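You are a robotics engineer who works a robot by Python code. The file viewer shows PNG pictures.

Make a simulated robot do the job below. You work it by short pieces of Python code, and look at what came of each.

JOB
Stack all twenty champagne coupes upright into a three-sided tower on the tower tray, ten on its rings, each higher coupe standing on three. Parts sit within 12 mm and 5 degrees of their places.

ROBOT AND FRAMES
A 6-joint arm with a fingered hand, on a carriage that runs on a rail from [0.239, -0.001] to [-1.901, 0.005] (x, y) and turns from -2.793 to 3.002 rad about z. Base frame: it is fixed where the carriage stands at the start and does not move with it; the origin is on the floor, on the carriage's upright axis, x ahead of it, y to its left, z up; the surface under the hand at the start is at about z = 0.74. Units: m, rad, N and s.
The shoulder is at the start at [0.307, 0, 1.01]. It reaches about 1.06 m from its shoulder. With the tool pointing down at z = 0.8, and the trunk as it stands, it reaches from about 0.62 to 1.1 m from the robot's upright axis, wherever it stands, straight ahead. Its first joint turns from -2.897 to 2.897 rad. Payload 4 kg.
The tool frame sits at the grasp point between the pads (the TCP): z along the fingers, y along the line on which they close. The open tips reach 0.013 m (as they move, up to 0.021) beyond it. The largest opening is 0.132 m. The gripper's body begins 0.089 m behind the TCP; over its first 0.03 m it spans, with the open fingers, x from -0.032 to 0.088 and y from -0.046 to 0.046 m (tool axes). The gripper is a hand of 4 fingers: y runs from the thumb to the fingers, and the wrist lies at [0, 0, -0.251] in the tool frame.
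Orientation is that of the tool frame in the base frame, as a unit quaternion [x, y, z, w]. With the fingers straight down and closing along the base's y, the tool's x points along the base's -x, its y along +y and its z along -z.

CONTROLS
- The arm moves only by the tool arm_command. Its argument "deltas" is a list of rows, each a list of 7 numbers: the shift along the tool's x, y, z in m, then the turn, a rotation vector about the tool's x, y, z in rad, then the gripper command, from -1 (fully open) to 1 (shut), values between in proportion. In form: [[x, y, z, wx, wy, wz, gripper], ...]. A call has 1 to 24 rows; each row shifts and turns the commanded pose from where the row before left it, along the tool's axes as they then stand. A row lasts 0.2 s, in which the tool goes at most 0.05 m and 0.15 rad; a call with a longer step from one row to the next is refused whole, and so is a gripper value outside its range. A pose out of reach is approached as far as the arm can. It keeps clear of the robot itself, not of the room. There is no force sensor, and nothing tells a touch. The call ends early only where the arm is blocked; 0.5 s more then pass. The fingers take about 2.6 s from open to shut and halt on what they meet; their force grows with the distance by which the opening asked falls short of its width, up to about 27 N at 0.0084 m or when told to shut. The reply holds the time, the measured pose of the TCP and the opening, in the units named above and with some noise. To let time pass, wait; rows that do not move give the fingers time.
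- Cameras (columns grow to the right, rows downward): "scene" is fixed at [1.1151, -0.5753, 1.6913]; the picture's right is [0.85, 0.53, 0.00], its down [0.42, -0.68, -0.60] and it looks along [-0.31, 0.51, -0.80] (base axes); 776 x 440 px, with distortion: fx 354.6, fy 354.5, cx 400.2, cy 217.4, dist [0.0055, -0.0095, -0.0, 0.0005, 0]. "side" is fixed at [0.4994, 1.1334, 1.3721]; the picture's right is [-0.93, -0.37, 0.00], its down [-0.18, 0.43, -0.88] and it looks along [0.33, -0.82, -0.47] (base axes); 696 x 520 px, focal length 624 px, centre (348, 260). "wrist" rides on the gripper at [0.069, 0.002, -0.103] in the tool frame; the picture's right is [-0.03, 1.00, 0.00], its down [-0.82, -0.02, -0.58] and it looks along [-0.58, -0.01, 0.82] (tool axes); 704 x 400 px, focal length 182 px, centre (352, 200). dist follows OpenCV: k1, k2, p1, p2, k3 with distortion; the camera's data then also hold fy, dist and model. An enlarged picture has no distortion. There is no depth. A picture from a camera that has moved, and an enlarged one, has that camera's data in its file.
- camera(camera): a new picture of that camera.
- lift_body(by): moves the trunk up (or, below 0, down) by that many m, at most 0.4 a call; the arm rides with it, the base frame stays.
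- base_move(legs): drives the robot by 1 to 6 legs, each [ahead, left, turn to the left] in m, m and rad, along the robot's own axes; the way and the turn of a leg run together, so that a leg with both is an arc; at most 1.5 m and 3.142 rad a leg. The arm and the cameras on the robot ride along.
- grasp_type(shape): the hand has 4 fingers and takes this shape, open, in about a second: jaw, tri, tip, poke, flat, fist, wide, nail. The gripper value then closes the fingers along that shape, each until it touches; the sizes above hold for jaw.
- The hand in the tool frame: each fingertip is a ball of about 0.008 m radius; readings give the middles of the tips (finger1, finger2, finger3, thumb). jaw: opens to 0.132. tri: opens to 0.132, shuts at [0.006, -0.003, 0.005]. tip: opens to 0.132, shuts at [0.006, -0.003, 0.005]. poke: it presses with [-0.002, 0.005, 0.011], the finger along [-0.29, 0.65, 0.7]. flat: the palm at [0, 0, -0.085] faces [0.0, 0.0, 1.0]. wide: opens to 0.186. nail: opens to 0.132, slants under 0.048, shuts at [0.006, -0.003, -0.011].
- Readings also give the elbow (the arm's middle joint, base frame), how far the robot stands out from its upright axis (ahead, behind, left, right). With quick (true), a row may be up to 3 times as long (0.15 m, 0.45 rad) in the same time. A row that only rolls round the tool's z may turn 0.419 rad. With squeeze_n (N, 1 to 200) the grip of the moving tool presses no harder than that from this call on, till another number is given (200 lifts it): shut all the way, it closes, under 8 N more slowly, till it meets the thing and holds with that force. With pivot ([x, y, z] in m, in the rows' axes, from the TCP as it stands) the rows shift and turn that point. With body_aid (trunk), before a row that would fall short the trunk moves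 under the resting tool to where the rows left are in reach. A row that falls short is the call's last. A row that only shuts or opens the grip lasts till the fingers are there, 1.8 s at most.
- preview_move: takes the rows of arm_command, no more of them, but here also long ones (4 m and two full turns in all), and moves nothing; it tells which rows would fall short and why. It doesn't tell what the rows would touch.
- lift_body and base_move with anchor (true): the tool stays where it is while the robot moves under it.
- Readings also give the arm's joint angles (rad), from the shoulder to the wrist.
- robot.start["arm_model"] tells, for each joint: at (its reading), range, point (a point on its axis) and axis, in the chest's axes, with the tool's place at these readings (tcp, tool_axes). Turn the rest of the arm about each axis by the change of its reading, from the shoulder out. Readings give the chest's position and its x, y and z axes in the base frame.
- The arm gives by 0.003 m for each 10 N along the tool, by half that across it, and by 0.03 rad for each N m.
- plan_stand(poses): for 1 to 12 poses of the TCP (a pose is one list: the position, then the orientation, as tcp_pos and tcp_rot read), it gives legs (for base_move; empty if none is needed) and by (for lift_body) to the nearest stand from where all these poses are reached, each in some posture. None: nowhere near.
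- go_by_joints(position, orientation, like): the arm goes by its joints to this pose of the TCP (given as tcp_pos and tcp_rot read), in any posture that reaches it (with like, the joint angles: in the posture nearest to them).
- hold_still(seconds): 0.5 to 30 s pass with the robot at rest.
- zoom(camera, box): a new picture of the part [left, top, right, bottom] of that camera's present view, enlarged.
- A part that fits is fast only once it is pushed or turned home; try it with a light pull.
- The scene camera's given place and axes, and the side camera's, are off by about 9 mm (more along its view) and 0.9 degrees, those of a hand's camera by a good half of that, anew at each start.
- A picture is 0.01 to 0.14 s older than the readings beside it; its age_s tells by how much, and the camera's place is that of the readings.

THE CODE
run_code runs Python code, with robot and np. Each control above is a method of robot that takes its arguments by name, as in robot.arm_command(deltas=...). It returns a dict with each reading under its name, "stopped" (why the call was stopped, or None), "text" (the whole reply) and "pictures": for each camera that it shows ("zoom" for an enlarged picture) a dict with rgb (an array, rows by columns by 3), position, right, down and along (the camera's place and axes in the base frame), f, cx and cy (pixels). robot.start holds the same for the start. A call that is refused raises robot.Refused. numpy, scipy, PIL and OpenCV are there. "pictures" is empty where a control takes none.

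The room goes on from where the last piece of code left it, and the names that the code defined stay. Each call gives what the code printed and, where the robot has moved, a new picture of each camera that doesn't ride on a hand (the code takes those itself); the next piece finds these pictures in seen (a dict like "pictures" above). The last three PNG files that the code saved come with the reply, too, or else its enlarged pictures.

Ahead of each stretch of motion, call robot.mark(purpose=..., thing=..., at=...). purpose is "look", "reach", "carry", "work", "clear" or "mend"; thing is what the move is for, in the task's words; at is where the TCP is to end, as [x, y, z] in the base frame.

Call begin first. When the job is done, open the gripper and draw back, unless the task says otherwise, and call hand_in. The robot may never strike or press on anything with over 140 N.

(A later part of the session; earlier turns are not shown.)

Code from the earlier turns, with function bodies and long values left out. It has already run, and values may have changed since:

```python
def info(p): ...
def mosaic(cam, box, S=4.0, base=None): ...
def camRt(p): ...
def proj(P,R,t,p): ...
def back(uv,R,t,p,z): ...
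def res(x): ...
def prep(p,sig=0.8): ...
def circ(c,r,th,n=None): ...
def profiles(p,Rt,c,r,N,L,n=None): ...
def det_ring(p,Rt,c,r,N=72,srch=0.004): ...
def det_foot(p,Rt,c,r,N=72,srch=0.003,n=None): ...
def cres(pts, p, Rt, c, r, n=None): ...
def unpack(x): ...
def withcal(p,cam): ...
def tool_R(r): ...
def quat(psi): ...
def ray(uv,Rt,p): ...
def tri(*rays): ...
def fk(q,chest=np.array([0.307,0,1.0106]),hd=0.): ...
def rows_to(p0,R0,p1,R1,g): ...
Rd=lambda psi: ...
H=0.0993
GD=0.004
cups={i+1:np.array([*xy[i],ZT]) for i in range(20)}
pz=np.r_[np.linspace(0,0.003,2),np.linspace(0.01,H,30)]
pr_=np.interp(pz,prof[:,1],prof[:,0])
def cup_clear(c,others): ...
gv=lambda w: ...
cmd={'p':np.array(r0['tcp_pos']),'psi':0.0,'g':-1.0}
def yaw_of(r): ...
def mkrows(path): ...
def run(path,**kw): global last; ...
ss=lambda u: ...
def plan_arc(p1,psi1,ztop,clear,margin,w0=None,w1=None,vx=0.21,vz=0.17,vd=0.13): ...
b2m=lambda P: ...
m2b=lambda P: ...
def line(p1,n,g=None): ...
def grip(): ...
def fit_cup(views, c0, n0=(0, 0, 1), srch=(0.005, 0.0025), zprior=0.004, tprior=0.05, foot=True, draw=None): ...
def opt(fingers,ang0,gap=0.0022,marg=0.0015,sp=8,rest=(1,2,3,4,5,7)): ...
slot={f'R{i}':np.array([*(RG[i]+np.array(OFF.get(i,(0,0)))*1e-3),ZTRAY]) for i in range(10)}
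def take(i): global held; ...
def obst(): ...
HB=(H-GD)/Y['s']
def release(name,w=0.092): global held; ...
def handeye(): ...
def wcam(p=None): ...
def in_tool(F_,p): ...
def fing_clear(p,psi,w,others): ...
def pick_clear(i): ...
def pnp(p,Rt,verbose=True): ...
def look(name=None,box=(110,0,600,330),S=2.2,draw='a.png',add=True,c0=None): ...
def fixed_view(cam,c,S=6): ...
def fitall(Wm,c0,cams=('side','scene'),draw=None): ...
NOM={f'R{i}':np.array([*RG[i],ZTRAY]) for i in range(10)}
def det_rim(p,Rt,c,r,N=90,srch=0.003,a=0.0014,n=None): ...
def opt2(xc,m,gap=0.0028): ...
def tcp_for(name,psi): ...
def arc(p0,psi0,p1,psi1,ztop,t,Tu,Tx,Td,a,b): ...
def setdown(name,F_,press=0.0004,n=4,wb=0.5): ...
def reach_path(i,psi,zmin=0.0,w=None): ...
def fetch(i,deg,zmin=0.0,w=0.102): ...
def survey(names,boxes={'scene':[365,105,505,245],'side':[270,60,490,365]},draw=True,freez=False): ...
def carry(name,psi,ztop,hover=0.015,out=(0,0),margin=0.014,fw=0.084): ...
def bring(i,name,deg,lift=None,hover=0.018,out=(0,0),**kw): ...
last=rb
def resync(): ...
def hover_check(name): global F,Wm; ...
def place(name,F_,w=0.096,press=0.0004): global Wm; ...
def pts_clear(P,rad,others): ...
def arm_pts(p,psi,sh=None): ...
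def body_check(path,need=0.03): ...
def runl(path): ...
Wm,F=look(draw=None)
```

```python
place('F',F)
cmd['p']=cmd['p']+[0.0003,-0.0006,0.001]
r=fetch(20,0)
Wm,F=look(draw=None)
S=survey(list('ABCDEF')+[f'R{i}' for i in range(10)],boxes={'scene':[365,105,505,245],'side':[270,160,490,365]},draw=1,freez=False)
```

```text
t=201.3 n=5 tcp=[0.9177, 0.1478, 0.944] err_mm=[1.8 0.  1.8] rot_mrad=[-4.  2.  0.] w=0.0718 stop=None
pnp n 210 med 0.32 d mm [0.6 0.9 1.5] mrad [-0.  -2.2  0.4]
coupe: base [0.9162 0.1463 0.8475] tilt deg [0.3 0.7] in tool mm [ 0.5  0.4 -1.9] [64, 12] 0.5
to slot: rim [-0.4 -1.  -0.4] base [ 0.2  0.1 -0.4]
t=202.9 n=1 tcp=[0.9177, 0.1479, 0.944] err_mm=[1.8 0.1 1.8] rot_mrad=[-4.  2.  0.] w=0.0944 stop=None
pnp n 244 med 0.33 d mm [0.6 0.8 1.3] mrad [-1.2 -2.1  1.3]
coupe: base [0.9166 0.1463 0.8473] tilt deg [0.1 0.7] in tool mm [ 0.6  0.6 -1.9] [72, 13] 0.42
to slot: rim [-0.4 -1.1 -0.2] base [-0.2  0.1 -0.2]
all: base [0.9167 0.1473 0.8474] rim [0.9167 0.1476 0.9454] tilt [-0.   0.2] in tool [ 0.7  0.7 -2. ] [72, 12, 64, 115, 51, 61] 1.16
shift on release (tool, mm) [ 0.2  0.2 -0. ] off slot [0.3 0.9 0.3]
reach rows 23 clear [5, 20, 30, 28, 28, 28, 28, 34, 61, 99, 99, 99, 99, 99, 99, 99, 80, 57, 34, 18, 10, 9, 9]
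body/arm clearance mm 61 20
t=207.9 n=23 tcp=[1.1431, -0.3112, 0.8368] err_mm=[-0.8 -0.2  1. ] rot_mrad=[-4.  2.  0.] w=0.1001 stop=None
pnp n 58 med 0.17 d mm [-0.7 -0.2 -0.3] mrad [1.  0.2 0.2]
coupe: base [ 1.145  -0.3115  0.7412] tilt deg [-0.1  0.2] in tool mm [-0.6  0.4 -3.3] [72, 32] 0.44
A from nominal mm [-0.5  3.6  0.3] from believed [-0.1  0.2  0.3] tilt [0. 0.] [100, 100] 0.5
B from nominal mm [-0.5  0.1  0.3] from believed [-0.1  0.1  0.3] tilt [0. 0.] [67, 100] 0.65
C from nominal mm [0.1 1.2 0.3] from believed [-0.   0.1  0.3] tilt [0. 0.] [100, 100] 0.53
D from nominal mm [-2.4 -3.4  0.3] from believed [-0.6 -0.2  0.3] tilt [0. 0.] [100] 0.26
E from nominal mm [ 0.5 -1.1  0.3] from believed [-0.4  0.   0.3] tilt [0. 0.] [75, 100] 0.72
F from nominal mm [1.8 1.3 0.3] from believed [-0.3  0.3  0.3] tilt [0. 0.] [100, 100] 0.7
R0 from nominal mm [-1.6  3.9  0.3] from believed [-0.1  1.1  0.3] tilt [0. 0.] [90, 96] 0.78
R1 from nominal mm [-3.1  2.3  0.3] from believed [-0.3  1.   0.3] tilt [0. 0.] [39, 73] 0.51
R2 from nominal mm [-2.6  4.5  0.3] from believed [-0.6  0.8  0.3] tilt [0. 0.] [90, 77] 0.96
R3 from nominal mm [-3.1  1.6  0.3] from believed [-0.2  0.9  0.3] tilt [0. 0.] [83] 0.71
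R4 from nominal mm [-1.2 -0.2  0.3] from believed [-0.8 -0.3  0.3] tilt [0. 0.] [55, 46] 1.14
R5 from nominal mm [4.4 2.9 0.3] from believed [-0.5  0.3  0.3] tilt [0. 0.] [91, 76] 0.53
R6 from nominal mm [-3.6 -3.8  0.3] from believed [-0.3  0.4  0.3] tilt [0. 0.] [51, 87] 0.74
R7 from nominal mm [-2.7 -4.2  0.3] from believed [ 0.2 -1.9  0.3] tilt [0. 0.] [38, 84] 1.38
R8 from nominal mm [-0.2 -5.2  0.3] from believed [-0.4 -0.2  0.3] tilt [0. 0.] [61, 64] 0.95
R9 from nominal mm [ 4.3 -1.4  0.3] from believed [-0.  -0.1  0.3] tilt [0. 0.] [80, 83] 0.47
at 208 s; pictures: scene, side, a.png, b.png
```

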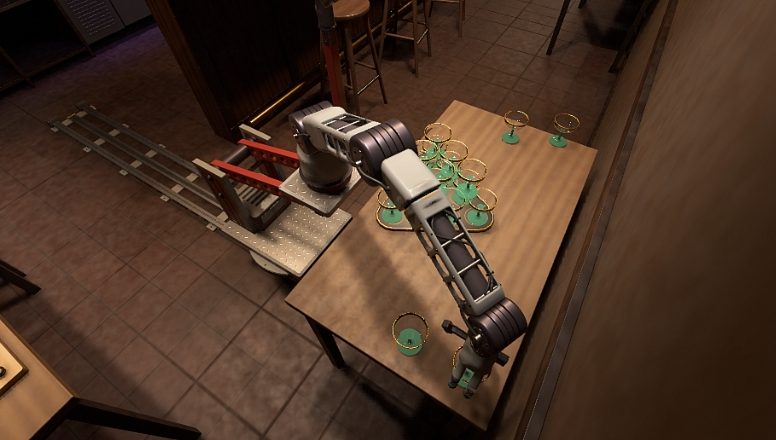

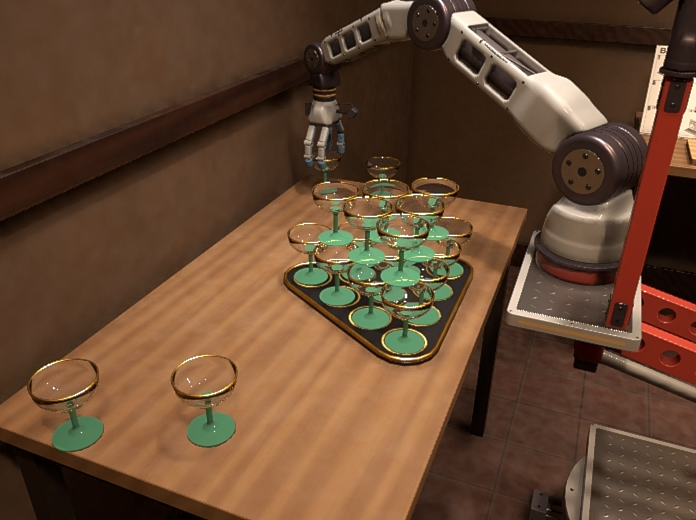

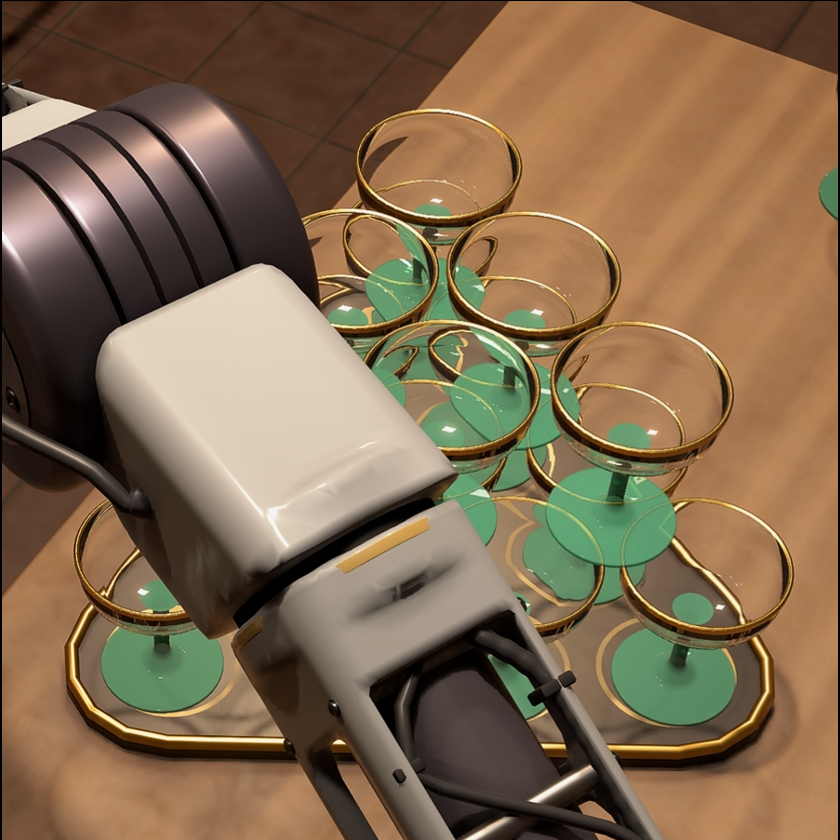

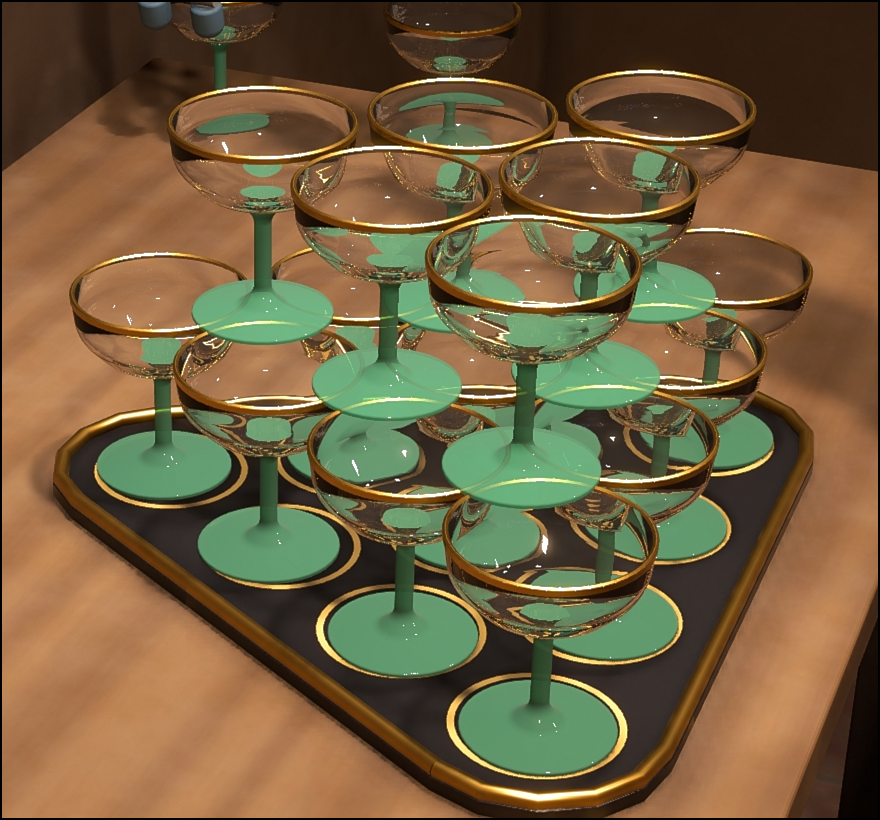

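```python
for k in 'GIJ': slot[k][:2]+=[0.0004,0.0]
slot['G'][1]+=0.0008; slot['J'][0]+=0.0005; slot['I'][1]-=0.0002
r=bring(20,'I',0,hover=0.017)
hover_check('I')
```

```text
t=210.0 n=1 tcp=[1.1431, -0.311, 0.8367] err_mm=[-0.8  0.   0.9] rot_mrad=[-4.  2.  0.] w=0.072 stop=None
[[0.0178, 0.0441, 0.0047], [-0.018, 0.0439, 0.0055], [-0.0183, -0.045, 0.0051], [0.0192, -0.0434, 0.0043]]
carry rows 24 clear [99, 99, 75, 74, 63, 66, 86, 99, 99, 99, 99, 99, 99, 84, 51, 33, 32, 32, 32, 32, 29, 23, 17, 15]
body/arm clearance mm 91 19
t=215.2 n=24 tcp=[0.7812, 0.1018, 1.0581] err_mm=[-0.5  0.3  0.8] rot_mrad=[0. 2. 0.] w=0.0698 stop=None
pnp n 529 med 0.24 d mm [-0.1  0.9  0.8] mrad [ 0.8 -1.2  0.9]
coupe: base [0.7829 0.1004 0.9638] tilt deg [0.3 0.6] in tool mm [-0.8  0.6 -4.2] [69, 10] 0.55
to slot: rim [ -0.6  -1.5 -19.3] base [ -0.   -0.5 -19.3]
all: base [0.7829 0.1002 0.9641] rim [0.7832 0.1016 1.0621] tilt [0.2 0.8] in tool [-0.6  0.8 -4.4] [68, 9, 55, 111, 51, 72] 1.82
to slot [ -0.1  -0.2 -19.6]
gaps {}
at 215 s; pictures: scene, side, a.png
```

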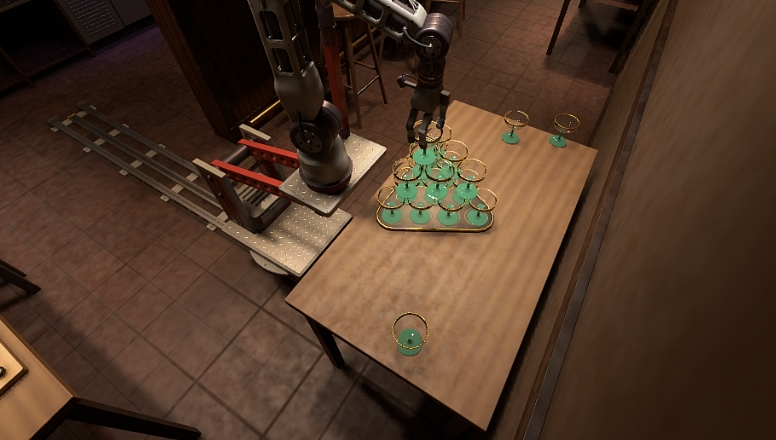

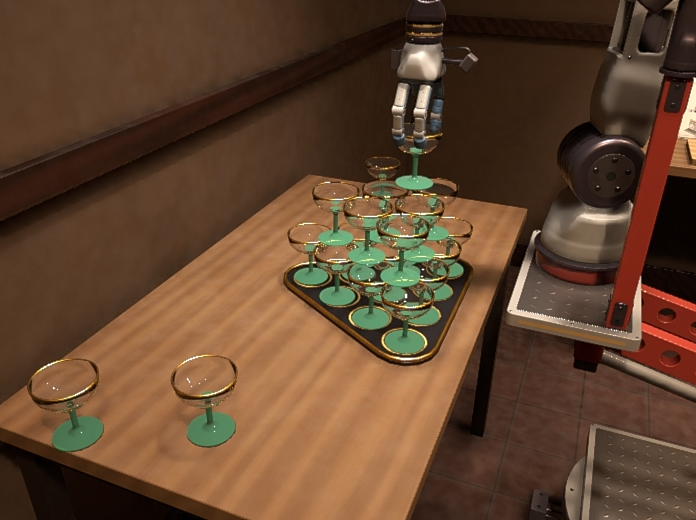

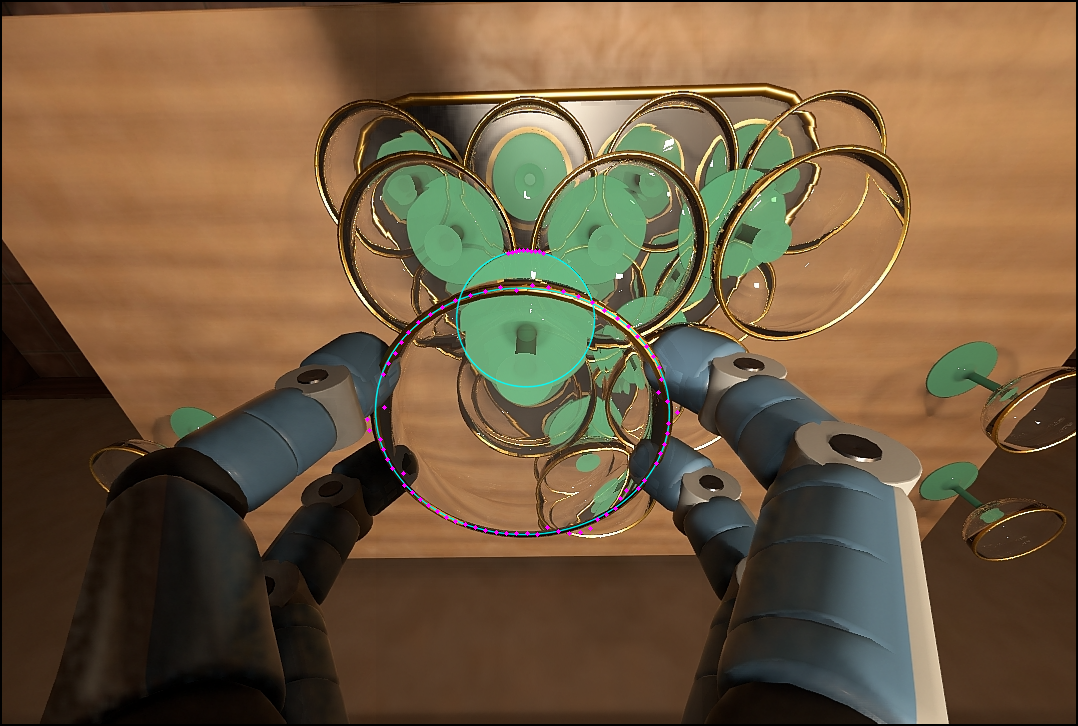

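```python
place('I',F,press=0.0002)
r=fetch(19,0)
Wm,F=look(draw=None)
r=bring(19,'J',0,hover=0.017,out=(0.004,0.001))
hover_check('J')
```

```text
t=216.6 n=5 tcp=[0.7816, 0.1008, 1.0387] err_mm=[0.2 0.3 0.8] rot_mrad=[0. 2. 0.] w=0.0697 stop=None
pnp n 527 med 0.25 d mm [0.8 0.7 1.4] mrad [ 0.9 -1.4  0.6]
coupe: base [0.7836 0.0996 0.9452] tilt deg [0.2 0.4] in tool mm [-0.7  0.5 -4.3] [69, 10] 0.75
to slot: rim [-1.2 -0.2 -0.7] base [-0.8  0.4 -0.7]
t=218.2 n=1 tcp=[0.7824, 0.1005, 1.0386] err_mm=[ 1.  -0.   0.7] rot_mrad=[0. 2. 0.] w=0.0941 stop=None
pnp n 571 med 0.25 d mm [-0.3  0.6  0.4] mrad [-2.9 -0.7  1.4]
coupe: base [0.7834 0.0994 0.9453] tilt deg [-0.1  0.4] in tool mm [-0.6  0.5 -5.1] [72, 10] 0.47
to slot: rim [-0.3 -0.1 -0.8] base [-0.5  0.5 -0.8]
all: base [0.7834 0.0996 0.9454] rim [0.7835 0.1003 1.0434] tilt [0.1 0.4] in tool [-1.   0.8 -5.2] [72, 10, 61, 114, 55, 54] 1.45
shift on release (tool, mm) [ 0.1 -0.  -0.8] off slot [ 0.5 -0.3  0.9]
reach rows 22 clear [5, 19, 30, 28, 28, 27, 21, 25, 56, 99, 99, 99, 99, 98, 75, 53, 33, 19, 12, 9, 9, 9]
body/arm clearance mm 61 19
t=222.9 n=22 tcp=[0.9838, -0.3189, 0.837] err_mm=[-0.   0.1  1.1] rot_mrad=[0. 2. 0.] w=0.1012 stop=None
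pnp n 58 med 0.17 d mm [-0.6  0.3  0.5] mrad [1.  0.7 0.3]
coupe: base [ 0.9852 -0.3198  0.741 ] tilt deg [-0.1  0.2] in tool mm [-0.5 -0.1 -2.3] [72, 32] 0.37
t=224.8 n=1 tcp=[0.9838, -0.3188, 0.8368] err_mm=[-0.   0.2  0.9] rot_mrad=[0. 4. 0.] w=0.0737 stop=None
[[0.0187, 0.0416, 0.0046], [-0.0183, 0.0444, 0.0049], [-0.0182, -0.0445, 0.0053], [0.0183, -0.0456, 0.0053]]
carry rows 23 clear [99, 99, 99, 99, 99, 99, 99, 99, 99, 99, 99, 99, 99, 70, 50, 37, 28, 17, 17, 26, 19, 12, 10]
body/arm clearance mm 88 I
t=229.9 n=23 tcp=[0.8685, 0.1479, 1.058] err_mm=[ 1.7 -1.1  0.7] rot_mrad=[0. 2. 0.] w=0.0727 stop=None
pnp n 432 med 0.3 d mm [ 1.1  1.4 -0.5] mrad [-0.2 -3.  -0.2]
coupe: base [0.8697 0.1472 0.9615] tilt deg [-0.   0.3] in tool mm [-0.8 -0.8 -3.1] [67, 11] 0.6
to slot: rim [ -5.9  -1.3 -17. ] base [ -5.9  -0.8 -17. ]
all: base [0.8698 0.1475 0.9614] rim [0.8696 0.1479 1.0594] tilt [-0.1  0.2] in tool [-0.7 -0.7 -2.9] [66, 11, 53, 115, 48, 92] 1.28
to slot [ -6.   -1.  -16.9]
gaps {'I': np.float64(4.8)}
at 230 s; pictures: scene, side, a.png
```

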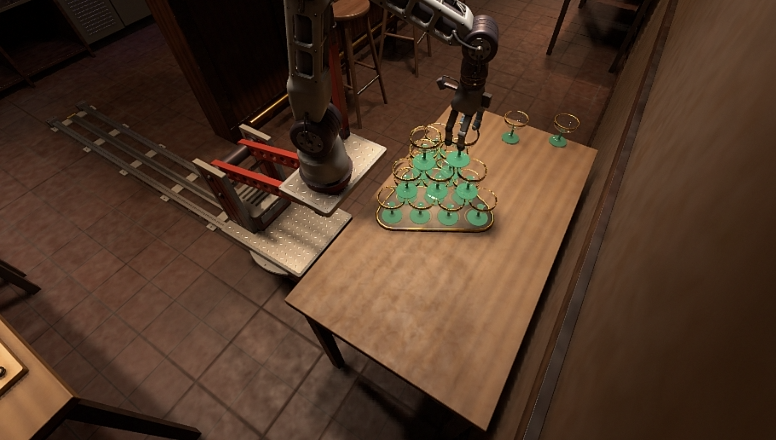

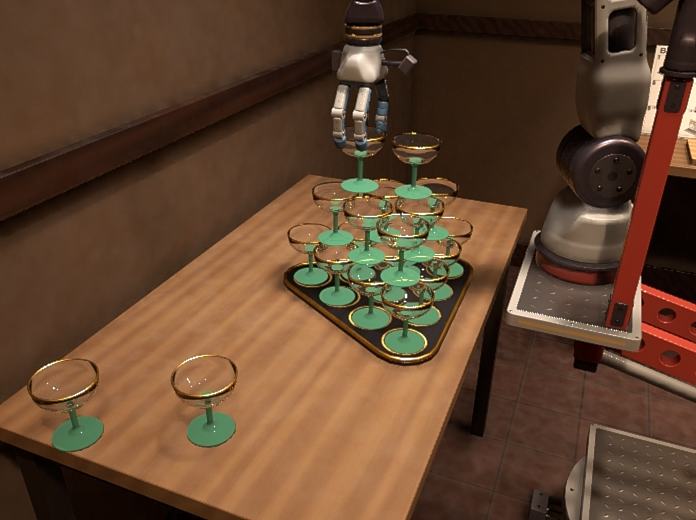

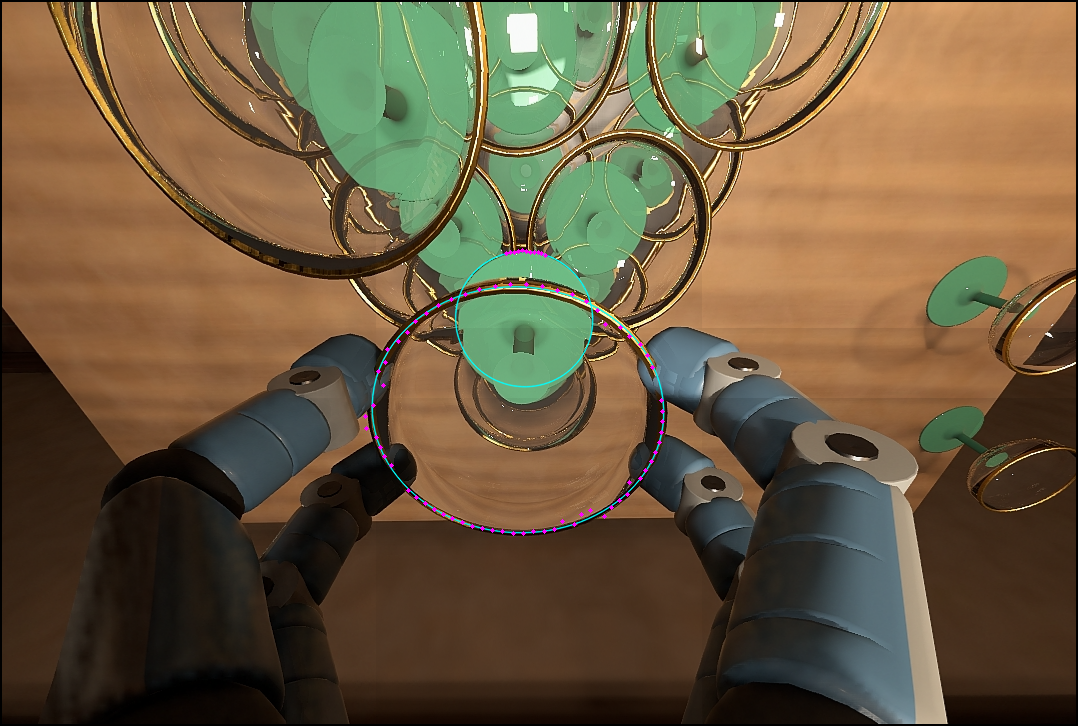

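```python
for k in 'GIJ': slot[k][2]+=0.0006; NOM[k][2]+=0.0006
cups['I'][2]=slot['I'][2]; slot['T'][2]+=0.001; NOM['T'][2]+=0.001
place('J',F,press=0.0002)
r=fetch(3,-30)
Wm,F=look(draw=None)
r=bring(3,'G',-60,hover=0.018,out=(-0.002,0.0035))
hover_check('G')
```

```text
t=231.3 n=5 tcp=[0.8623, 0.1474, 1.0408] err_mm=[ 1.4 -0.3 -0.4] rot_mrad=[0. 2. 0.] w=0.0727 stop=None
pnp n 425 med 0.28 d mm [0.4 1.8 0.7] mrad [-2.8 -1.8 -1. ]
coupe: base [0.8637 0.1469 0.9467] tilt deg [-0.2  0. ] in tool mm [-0.8 -0.9 -3. ] [66, 10] 0.55
to slot: rim [ 0.5 -0.5 -1.6] base [ 0.1 -0.5 -1.6]
t=232.8 n=1 tcp=[0.8623, 0.1473, 1.0408] err_mm=[ 1.4 -0.4 -0.4] rot_mrad=[0. 2. 0.] w=0.0956 stop=None
pnp n 464 med 0.32 d mm [0.4 1.6 1.1] mrad [-1.1 -2.5 -0.3]
coupe: base [0.8627 0.1455 0.9456] tilt deg [0.1 0.6] in tool mm [-0.6 -1.1 -1.6] [72, 10] 0.52
to slot: rim [ 0.9 -0.  -0.5] base [ 1.   1.  -0.5]
all: base [0.8626 0.1459 0.9454] rim [0.8628 0.1464 1.0435] tilt [0.1 0.3] in tool [-0.5 -1.2 -1.4] [72, 9, 63, 116, 52, 81] 1.27
shift on release (tool, mm) [ 0.2 -0.2  1.5] off slot [-1.1 -0.6  0.3]
reach rows 21 clear [6, 20, 30, 28, 27, 21, 12, 27, 63, 93, 99, 99, 98, 75, 53, 33, 18, 12, 9, 9, 9]
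body/arm clearance mm 61 3
t=237.3 n=21 tcp=[0.9219, 0.5849, 0.8364] err_mm=[ 0.3 -0.1 -0.2] rot_mrad=[-6.  2.  2.] w=0.1013 stop=None
pnp n 78 med 0.08 d mm [ 0.2 -0.5  1.1] mrad [ 0.9 -0.   1.9]
coupe: base [0.9219 0.5827 0.7413] tilt deg [-0.3  0.2] in tool mm [ 0.9  0.4 -2. ] [72, 30] 0.24
t=239.2 n=1 tcp=[0.9219, 0.5848, 0.8363] err_mm=[ 0.3 -0.2 -0.3] rot_mrad=[-6.  2.  2.] w=0.0737 stop=None
[[0.0179, 0.0433, 0.0049], [-0.0176, 0.0453, 0.0051], [-0.0185, -0.0443, 0.0047], [0.0195, -0.0451, 0.0057]]
carry rows 24 clear [99, 99, 99, 99, 99, 99, 99, 99, 99, 99, 85, 74, 84, 59, 43, 37, 33, 27, 18, 19, 27, 18, 12, 10]
body/arm clearance mm 85 I
t=244.5 n=24 tcp=[0.78, 0.1986, 1.06] err_mm=[ 0.  -0.3  1. ] rot_mrad=[-5.  7. -0.] w=0.0721 stop=None
pnp n 426 med 0.31 d mm [-0.9  0.3 -0.2] mrad [0.1 0.8 0.1]
coupe: base [0.7787 0.1984 0.964 ] tilt deg [0.4 0. ] in tool mm [ 1.1 -0.3 -3.7] [69, 5] 0.35
to slot: rim [  3.6  -4.7 -18.9] base [  4.2  -4.7 -18.9]
all: base [0.7787 0.1987 0.9638] rim [0.7795 0.1984 1.0618] tilt [ 0.4 -0.2] in tool [ 1.  -0.2 -3.5] [69, 5, 58, 74, 70, 87] 2.06
to slot [  4.3  -5.1 -18.7]
gaps {'I': np.float64(5.7), 'J': np.float64(4.8)}
at 245 s; pictures: scene, side, a.png
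```

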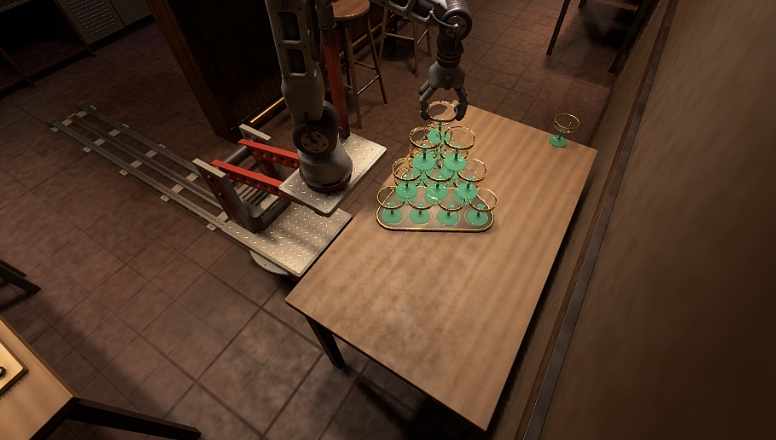

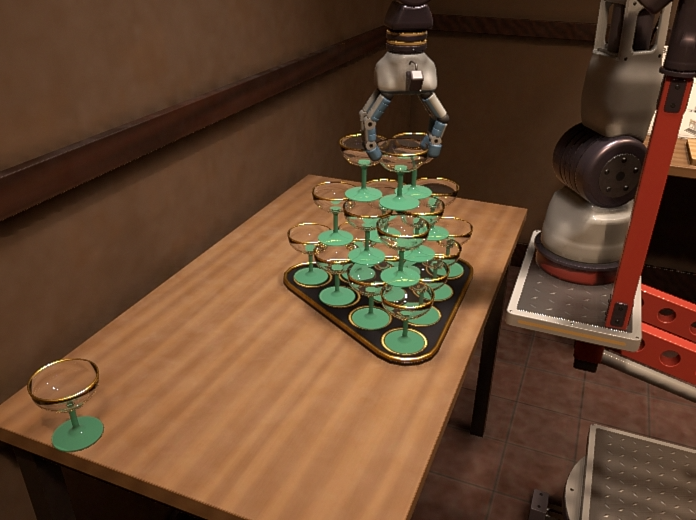

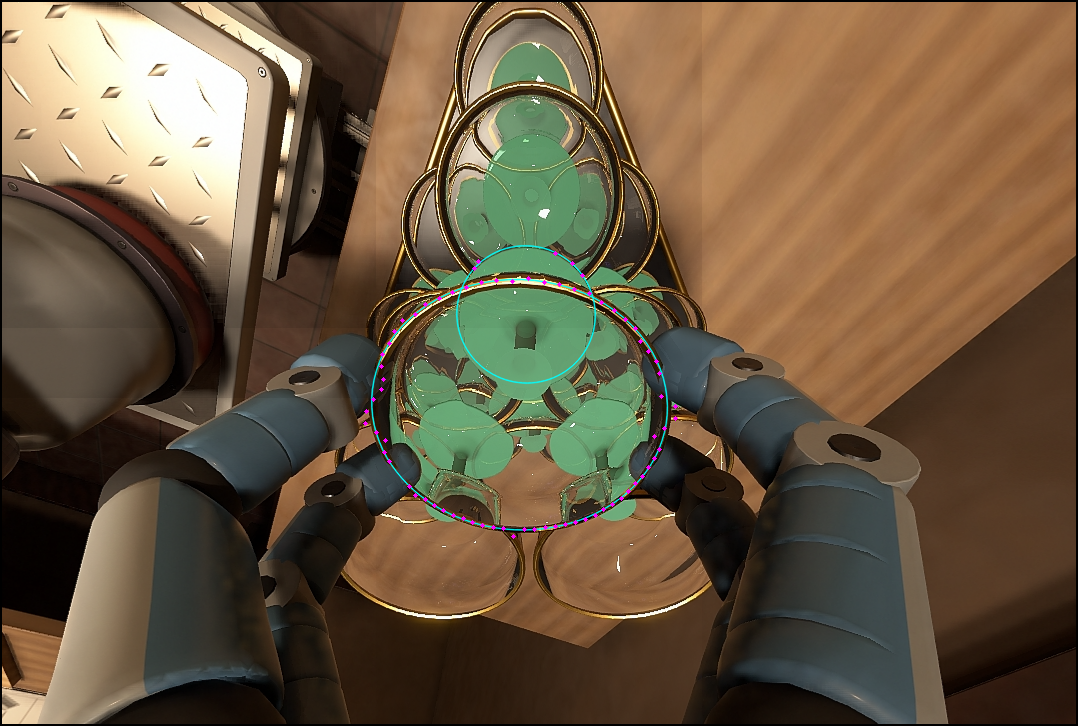

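```python
place('G',F,press=0.0005)
robot.mark(purpose='clear',thing='champagne coupe',at=[float(v) for v in cmd['p']+[0,0,0.055]])
ra=run(line(cmd['p']+[0,0,0.055],4))
robot.mark(purpose='reach',thing='champagne coupe',at=[float(v) for v in m2b(cups[4]+[0,0,H-GD])])
th=0.6; dx=0.063
rb=robot.base_move(legs=[[0,0,th],[dx*np.cos(th),-dx*np.sin(th),0]]); print(ra['text']); print(rb['text'])
```

```text
t=245.8 n=5 tcp=[0.7822, 0.1949, 1.0416] err_mm=[-1.7  0.9  1.4] rot_mrad=[ 0.  0. -0.] w=0.0721 stop=None
pnp n 420 med 0.32 d mm [-0.3  0.7  0.8] mrad [ 0.4  0.4 -0.7]
coupe: base [0.784 0.194 0.946] tilt deg [-0.1 -0.1] in tool mm [ 1.  -0.3 -3.5] [69, 8] 0.39
to slot: rim [-0.9 -0.2 -0.9] base [-1.  -0.3 -0.9]
t=247.3 n=1 tcp=[0.7837, 0.1949, 1.0414] err_mm=[-0.2  0.9  1.2] rot_mrad=[ 0.  0. -0.] w=0.0924 stop=None
pnp n 512 med 0.31 d mm [-0.7  0.8  0.9] mrad [0.2 1.1 0.7]
coupe: base [0.7834 0.194  0.9451] tilt deg [ 0. -0.] in tool mm [ 1.  -0.4 -2.4] [72, 6] 0.48
to slot: rim [-0.5 -0.3  0. ] base [-0.4 -0.3  0. ]
all: base [0.7839 0.1942 0.9454] rim [0.7838 0.1944 1.0434] tilt [-0.   0.1] in tool [ 1.2  0.1 -2.7] [72, 5, 72, 97, 72, 57] 1.8
shift on release (tool, mm) [ 0.1 -0.1  1.1] off slot [0.9 0.5 0.3]
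t=248.6 n=4 tcp=[0.7837, 0.194, 1.0961] err_mm=[-0.2  0.   0.9] rot_mrad=[ 1. -3. -0.] w=0.0924 stop=None
time_s: 248.6
tcp_pos: [0.7837, 0.194, 1.0961]
tcp_rot: [0.5, 0.866, 0.001, 0.001]
width: 0.0924
shape: tip
fingertips: [[0.0185, 0.0557, 0.0049], [-0.018, 0.0549, 0.0055], [-0.0177, -0.0561, 0.0051], [0.0197, -0.0561, 0.0046]]
joint angles: [-0.565, -0.103, 0.0, 2.016, 0.0, 1.227, 0.044]
elbow: [0.4738, -0.0001, 1.4334]
joints allow a turn about the tool's z of: [2.967, -2.967]
trunk travel left (down, up): [-0.325, 0.303]
robot x, y, heading: [0.168, -0.0033, -0.003]
stands out: [0.693, 2.301, 0.284, 0.238]
chest position: [0.4769, 0.0001, 1.0109]
chest axes: [[1.0, 0.0001, 0.0], [-0.0001, 1.0, 0.0], [0.0, 0.0, 1.0]]
time_s: 251.4
tcp_pos: [0.628, 0.507, 1.097]
tcp_rot: [0.222, 0.975, -0.001, 0.0]
width: 0.0924
shape: tip
fingertips: [[0.0185, 0.0557, 0.0049], [-0.018, 0.0549, 0.0055], [-0.0177, -0.0561, 0.0051], [0.0197, -0.0561, 0.0046]]
joint angles: [-0.565, -0.101, 0.0, 2.016, 0.0, 1.227, 0.042]
elbow: [0.4825, 0.17, 1.4357]
trunk travel left (down, up): [-0.325, 0.303]
robot x, y, heading: [0.2292, 0.0004, 0.601]
stands out: [0.693, 2.02, 1.447, 0.243]
chest position: [0.4853, 0.173, 1.0105]
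chest axes: [[0.8252, 0.5648, 0.0], [-0.5648, 0.8252, 0.0], [0.0, 0.0, 1.0]]
at 251 s; pictures: scene, side, 737_zoom.png, 738_zoom.png, 739_zoom.png
```

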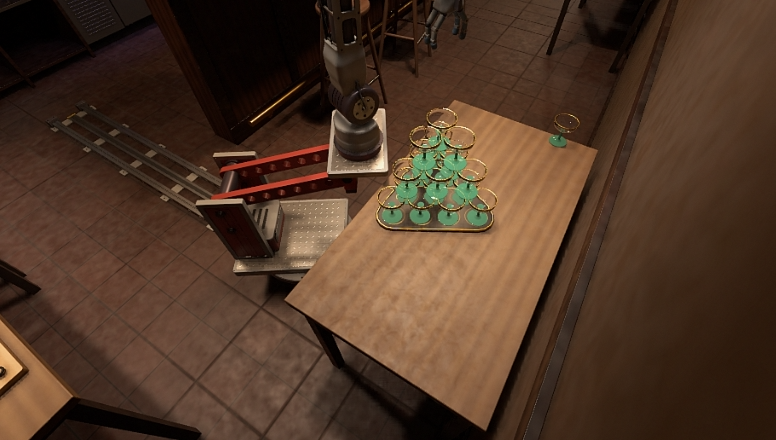

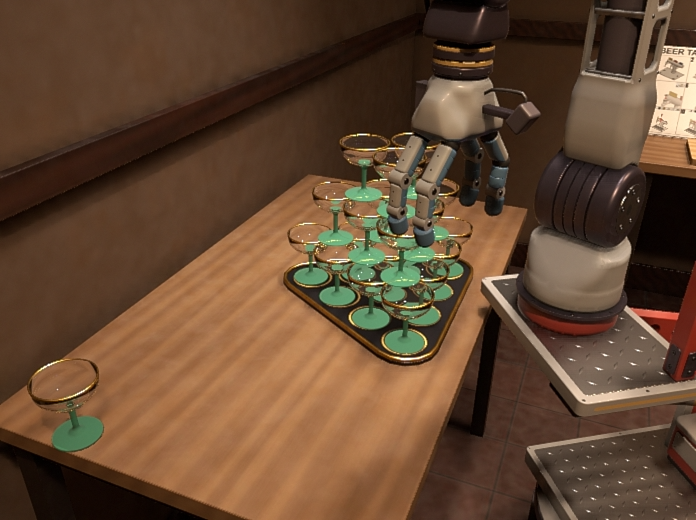

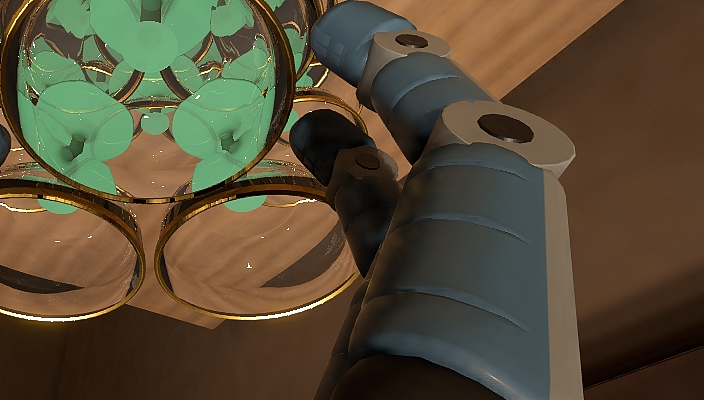

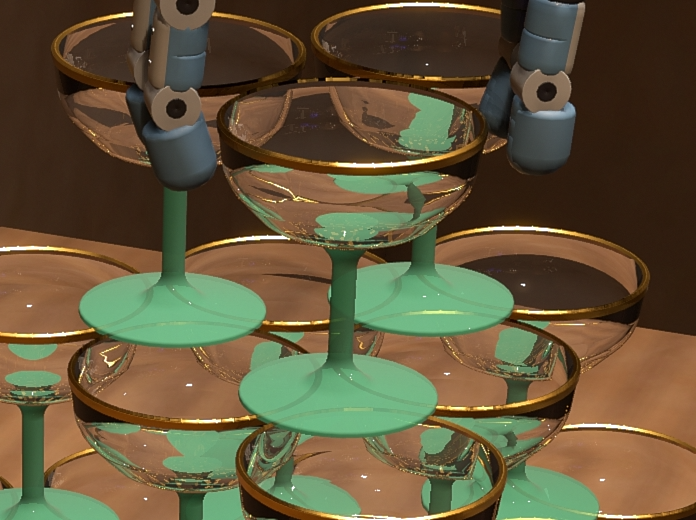

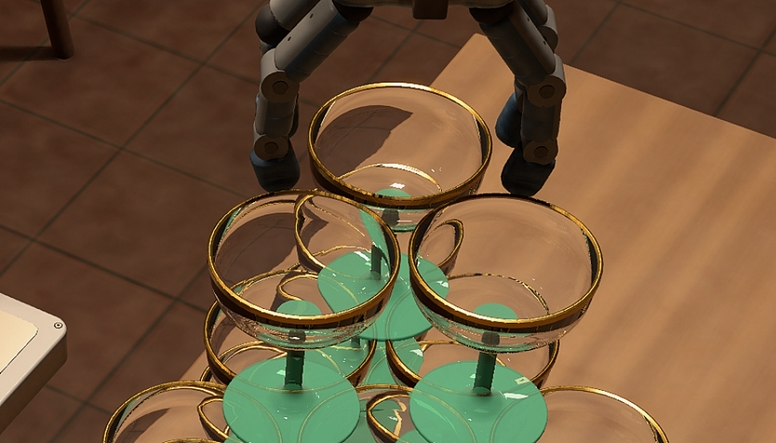

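```python
last=rb; cmd['p']=np.array([0.629,0.507,1.096]); cmd['psi']=np.radians(-60)+0.6002
resync()
O=obst(); pg=m2b(cups[4]+[0,0,H-GD]); p1=pg+[0,0,0.024]; p0=cmd['p'].copy(); n=19
path=[(np.r_[p0[:2]+(p1[:2]-p0[:2])*ss(k/(n-2)),p0[2]+(p1[2]-p0[2])*ss(k/n)],cmd['psi'],gv(0.104)) for k in range(1,n+1)]
print([int(1e3*min(0.099,fing_clear(p,ps,0.104,O)[0])) for p,ps,g in path]); body_check(path)
print('tower only',min(pts_clear(*arm_pts(p,ps),{k:v for k,v in O.items() if k!=4})[0] for p,ps,g in path))
tx=robot.preview_move(deltas=mkrows(path+line(pg,1)))['text']; print(tx)
assert tx.startswith('every row')
run(path)
Wm,F=look(c0=cups[4]); print(cups[4])
```

```text
pnp n 314 med 0.19 d mm [0.  1.2 1.5] mrad [0.2 1.  6.3]
pnp n 315 med 0.17 d mm [0.1 0.2 0.2] mrad [0.4 0.7 6.6]
cmd [0.629  0.5082 1.0975] read [0.628, 0.507, 1.097]
[99, 99, 99, 99, 99, 99, 99, 99, 99, 99, 99, 77, 60, 44, 32, 25, 21, 17, 16]
body/arm clearance mm 54 G
tower only 0.05474548905047254
every row is in reach
fingertips at the last pose, as now bent (base frame): [[1.098, 0.723, 0.83], [1.13, 0.706, 0.83], [1.082, 0.606, 0.83], [1.048, 0.622, 0.83]]
t=255.6 n=19 tcp=[1.0891, 0.6647, 0.8584] err_mm=[ 0.2 -0.  -2.2] rot_mrad=[-2.  0. -1.] w=0.1023 stop=None
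pnp n 55 med 0.18 d mm [ 0.4 -0.5 -2.1] mrad [ 2.  -0.2 -0.1]
coupe: base [1.0888 0.6625 0.741 ] tilt deg [-0.1  0.1] in tool mm [ 0.6  0.3 19. ] [72, 24] 0.36
[1.0888 0.6626 0.741 ]
at 256 s; pictures: scene, side, a.png
```

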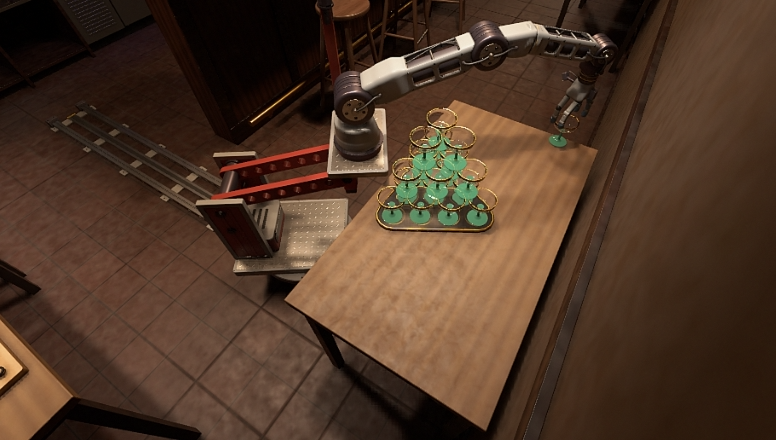

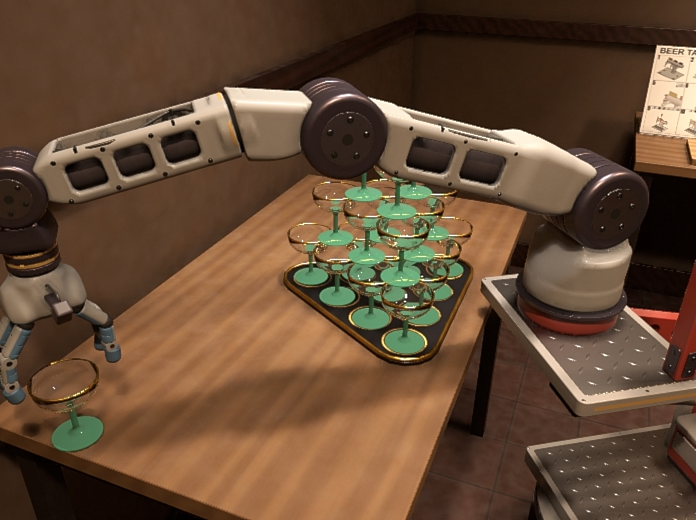

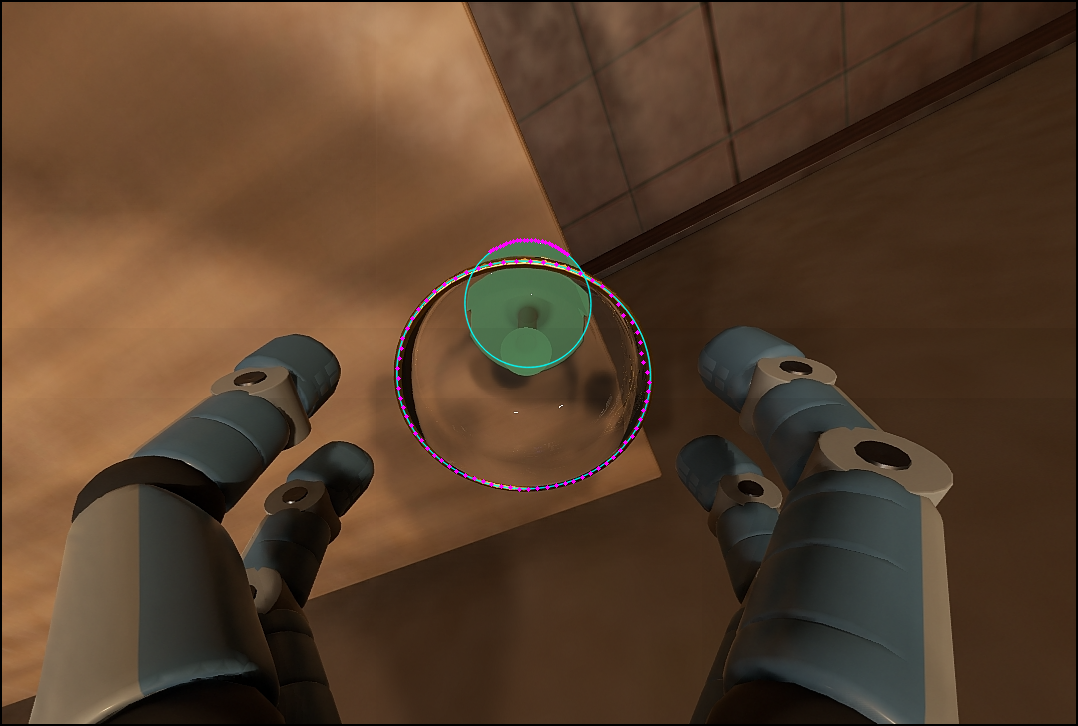

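```python
r=run(line(cmd['p']+[0,0,-0.0225],3))
r=grip(); print(r['fingertips']); assert 0.066<r['width']<0.085
Wm,F=look(draw=None,add=False)
take(4)
slot['T'][:2]=(np.mean([cups[k][:2] for k in 'GIJ'],0)+NOM['T'][:2])/2; print(slot['T'],[cups[k] for k in 'GIJ'])
O=obst(); p0=cmd['p'].copy(); p1=tcp_for('T',cmd['psi'])+[0,0,0.019]
from scipy.special import comb
def bez(cp,n,acc=5,dec=8):
    cp=np.array(cp); u=np.linspace(0,1,2000)[:,None]; m=len(cp)-1
    P=sum(comb(m,i)*u**i*(1-u)**(m-i)*cp[i] for i in range(m+1)); s=np.r_[0,np.cumsum(np.linalg.norm(np.diff(P,axis=0),axis=1))]
    k=np.arange(n)+0.5; v=np.minimum(ss(k/acc),ss((n-k)/dec)); d=np.cumsum(v)/v.sum()*s[-1]
    print('max step',v.max()/v.sum()*s[-1])
    return [np.array([np.interp(x,s,P[:,j]) for j in range(3)]) for x in d]
dirv=(p1-p0)*[1,1,0]
pts=bez([p0,p0+[0,0,0.09],p0+0.35*dirv+[0,0,0.30],p0+0.75*dirv+[0,0,0.39],p1+[0,0,0.05],p1],24)
path=[(p,cmd['psi'],cmd['g']) for p in pts]
print([int(1e3*min(0.099,cup_clear(p-[0,0,HB],O)[0])) for p in pts]); print(np.round(pts,3)); body_check(path)
tx=robot.preview_move(deltas=mkrows(path))['text']; print(tx)
```

```text
t=256.5 n=3 tcp=[1.0889, 0.6654, 0.8355] err_mm=[ 0.   0.7 -2.6] rot_mrad=[-2.  0. -1.] w=0.1023 stop=None
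t=258.6 n=1 tcp=[1.0889, 0.6655, 0.8356] err_mm=[ 0.   0.8 -2.5] rot_mrad=[-2.  0. -1.] w=0.0718 stop=None
[[0.0176, 0.043, 0.0062], [-0.0179, 0.0419, 0.0052], [-0.0178, -0.0444, 0.004], [0.0189, -0.0433, 0.0044]]
pnp n 59 med 0.18 d mm [ 0.   0.4 -1.9] mrad [ 3.4 -0.1 -0.1]
coupe: base [1.0888 0.6626 0.741 ] tilt deg [-0.  -0.1] in tool mm [-0.5 -0.4 -3.3] [70, 33] 0.32
[0.8099 0.1467 1.0429] [array([0.7839, 0.1943, 0.9451]), array([0.7834, 0.1   , 0.9451]), array([0.8627, 0.1462, 0.9451])]
max step 0.0424504539057014
[99, 99, 99, 99, 99, 99, 99, 99, 99, 99, 99, 99, 99, 99, 99, 67, 50, 50, 48, 40, 30, 21, 18, 17]
[[1.089 0.665 0.839]
 [1.088 0.664 0.848]
 [1.086 0.659 0.868]
 [1.078 0.645 0.898]
 [1.067 0.624 0.932]
 [1.054 0.6   0.964]
 [1.04  0.574 0.994]
 [1.024 0.546 1.022]
 [1.009 0.516 1.049]
 [0.992 0.486 1.073]
 [0.975 0.455 1.096]
 [0.957 0.422 1.117]
 [0.939 0.389 1.136]
 [0.921 0.355 1.153]
 [0.902 0.32  1.168]
 [0.882 0.284 1.18 ]
 [0.863 0.248 1.188]
 [0.844 0.214 1.191]
 [0.829 0.185 1.189]
 [0.817 0.163 1.181]
 [0.811 0.152 1.17 ]
 [0.809 0.148 1.162]
 [0.809 0.148 1.158]
 [0.809 0.148 1.158]]
body/arm clearance mm 53 G
every row is in reach
fingertips at the last pose, as now bent (base frame): [[0.812, 0.195, 1.15], [0.844, 0.179, 1.151], [0.806, 0.1, 1.151], [0.773, 0.117, 1.151]]
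at 259 s; pictures: scene, side, 762_zoom.png, 763_zoom.png, 764_zoom.png
```

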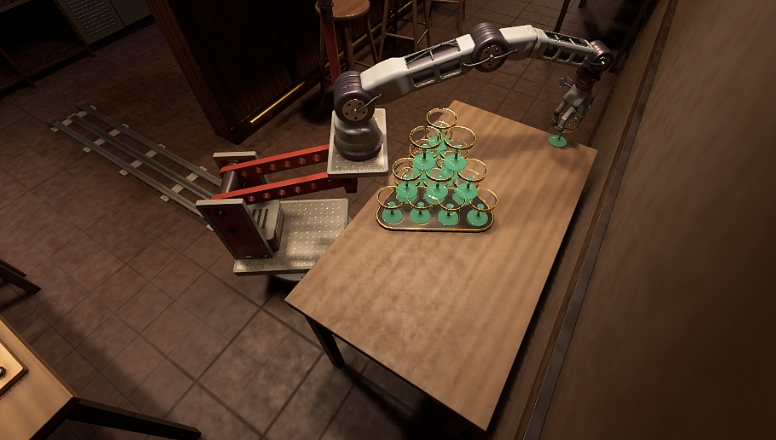

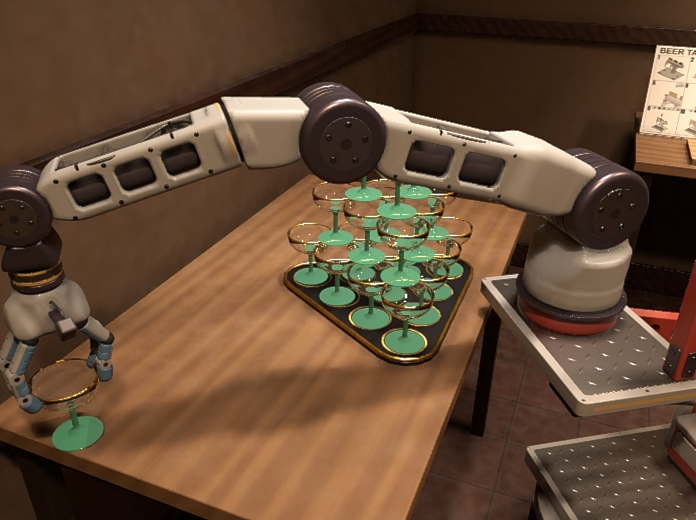

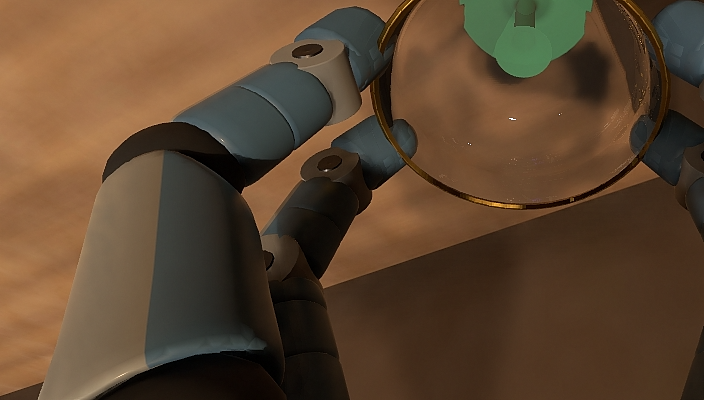

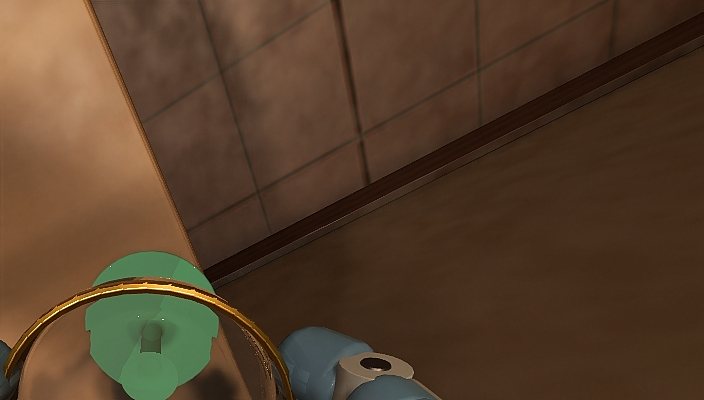

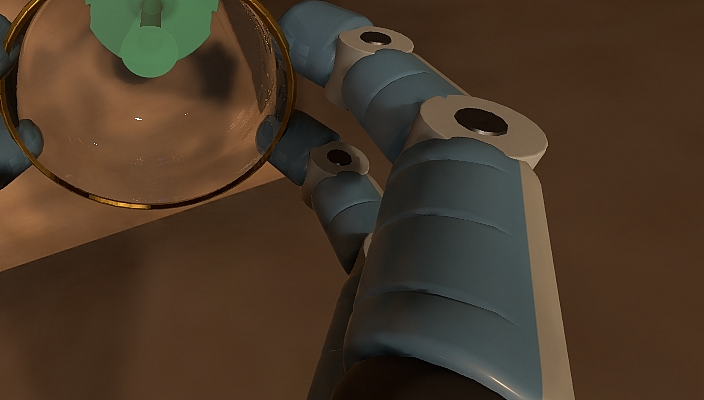

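```python
robot.mark(purpose='carry',thing='champagne coupe',at=[float(v) for v in tcp_for('T',cmd['psi'])])
r=run(path)
hover_check('T')
```

```text
t=263.7 n=24 tcp=[0.8081, 0.1478, 1.1557] err_mm=[-0.8 -0.3 -2.2] rot_mrad=[-2.  0. -1.] w=0.0705 stop=None
pnp n 495 med 0.28 d mm [-0.7  0.4 -1.3] mrad [-0.4  1.4 -0.2]
coupe: base [0.8092 0.1467 1.0622] tilt deg [0.2 0. ] in tool mm [-0.5 -0.4 -4.1] [69, 5] 0.53
to slot: rim [  0.3  -0.1 -19.3] base [  0.7  -0.  -19.3]
all: base [0.8087 0.1466 1.0622] rim [0.8096 0.1468 1.1603] tilt [0.5 0.1] in tool [-0.5 -0.4 -4.2] [69, 4, 61, 113, 60, 106] 1.56
to slot [  1.2   0.1 -19.3]
gaps {}
at 264 s; pictures: scene, side, a.png
```

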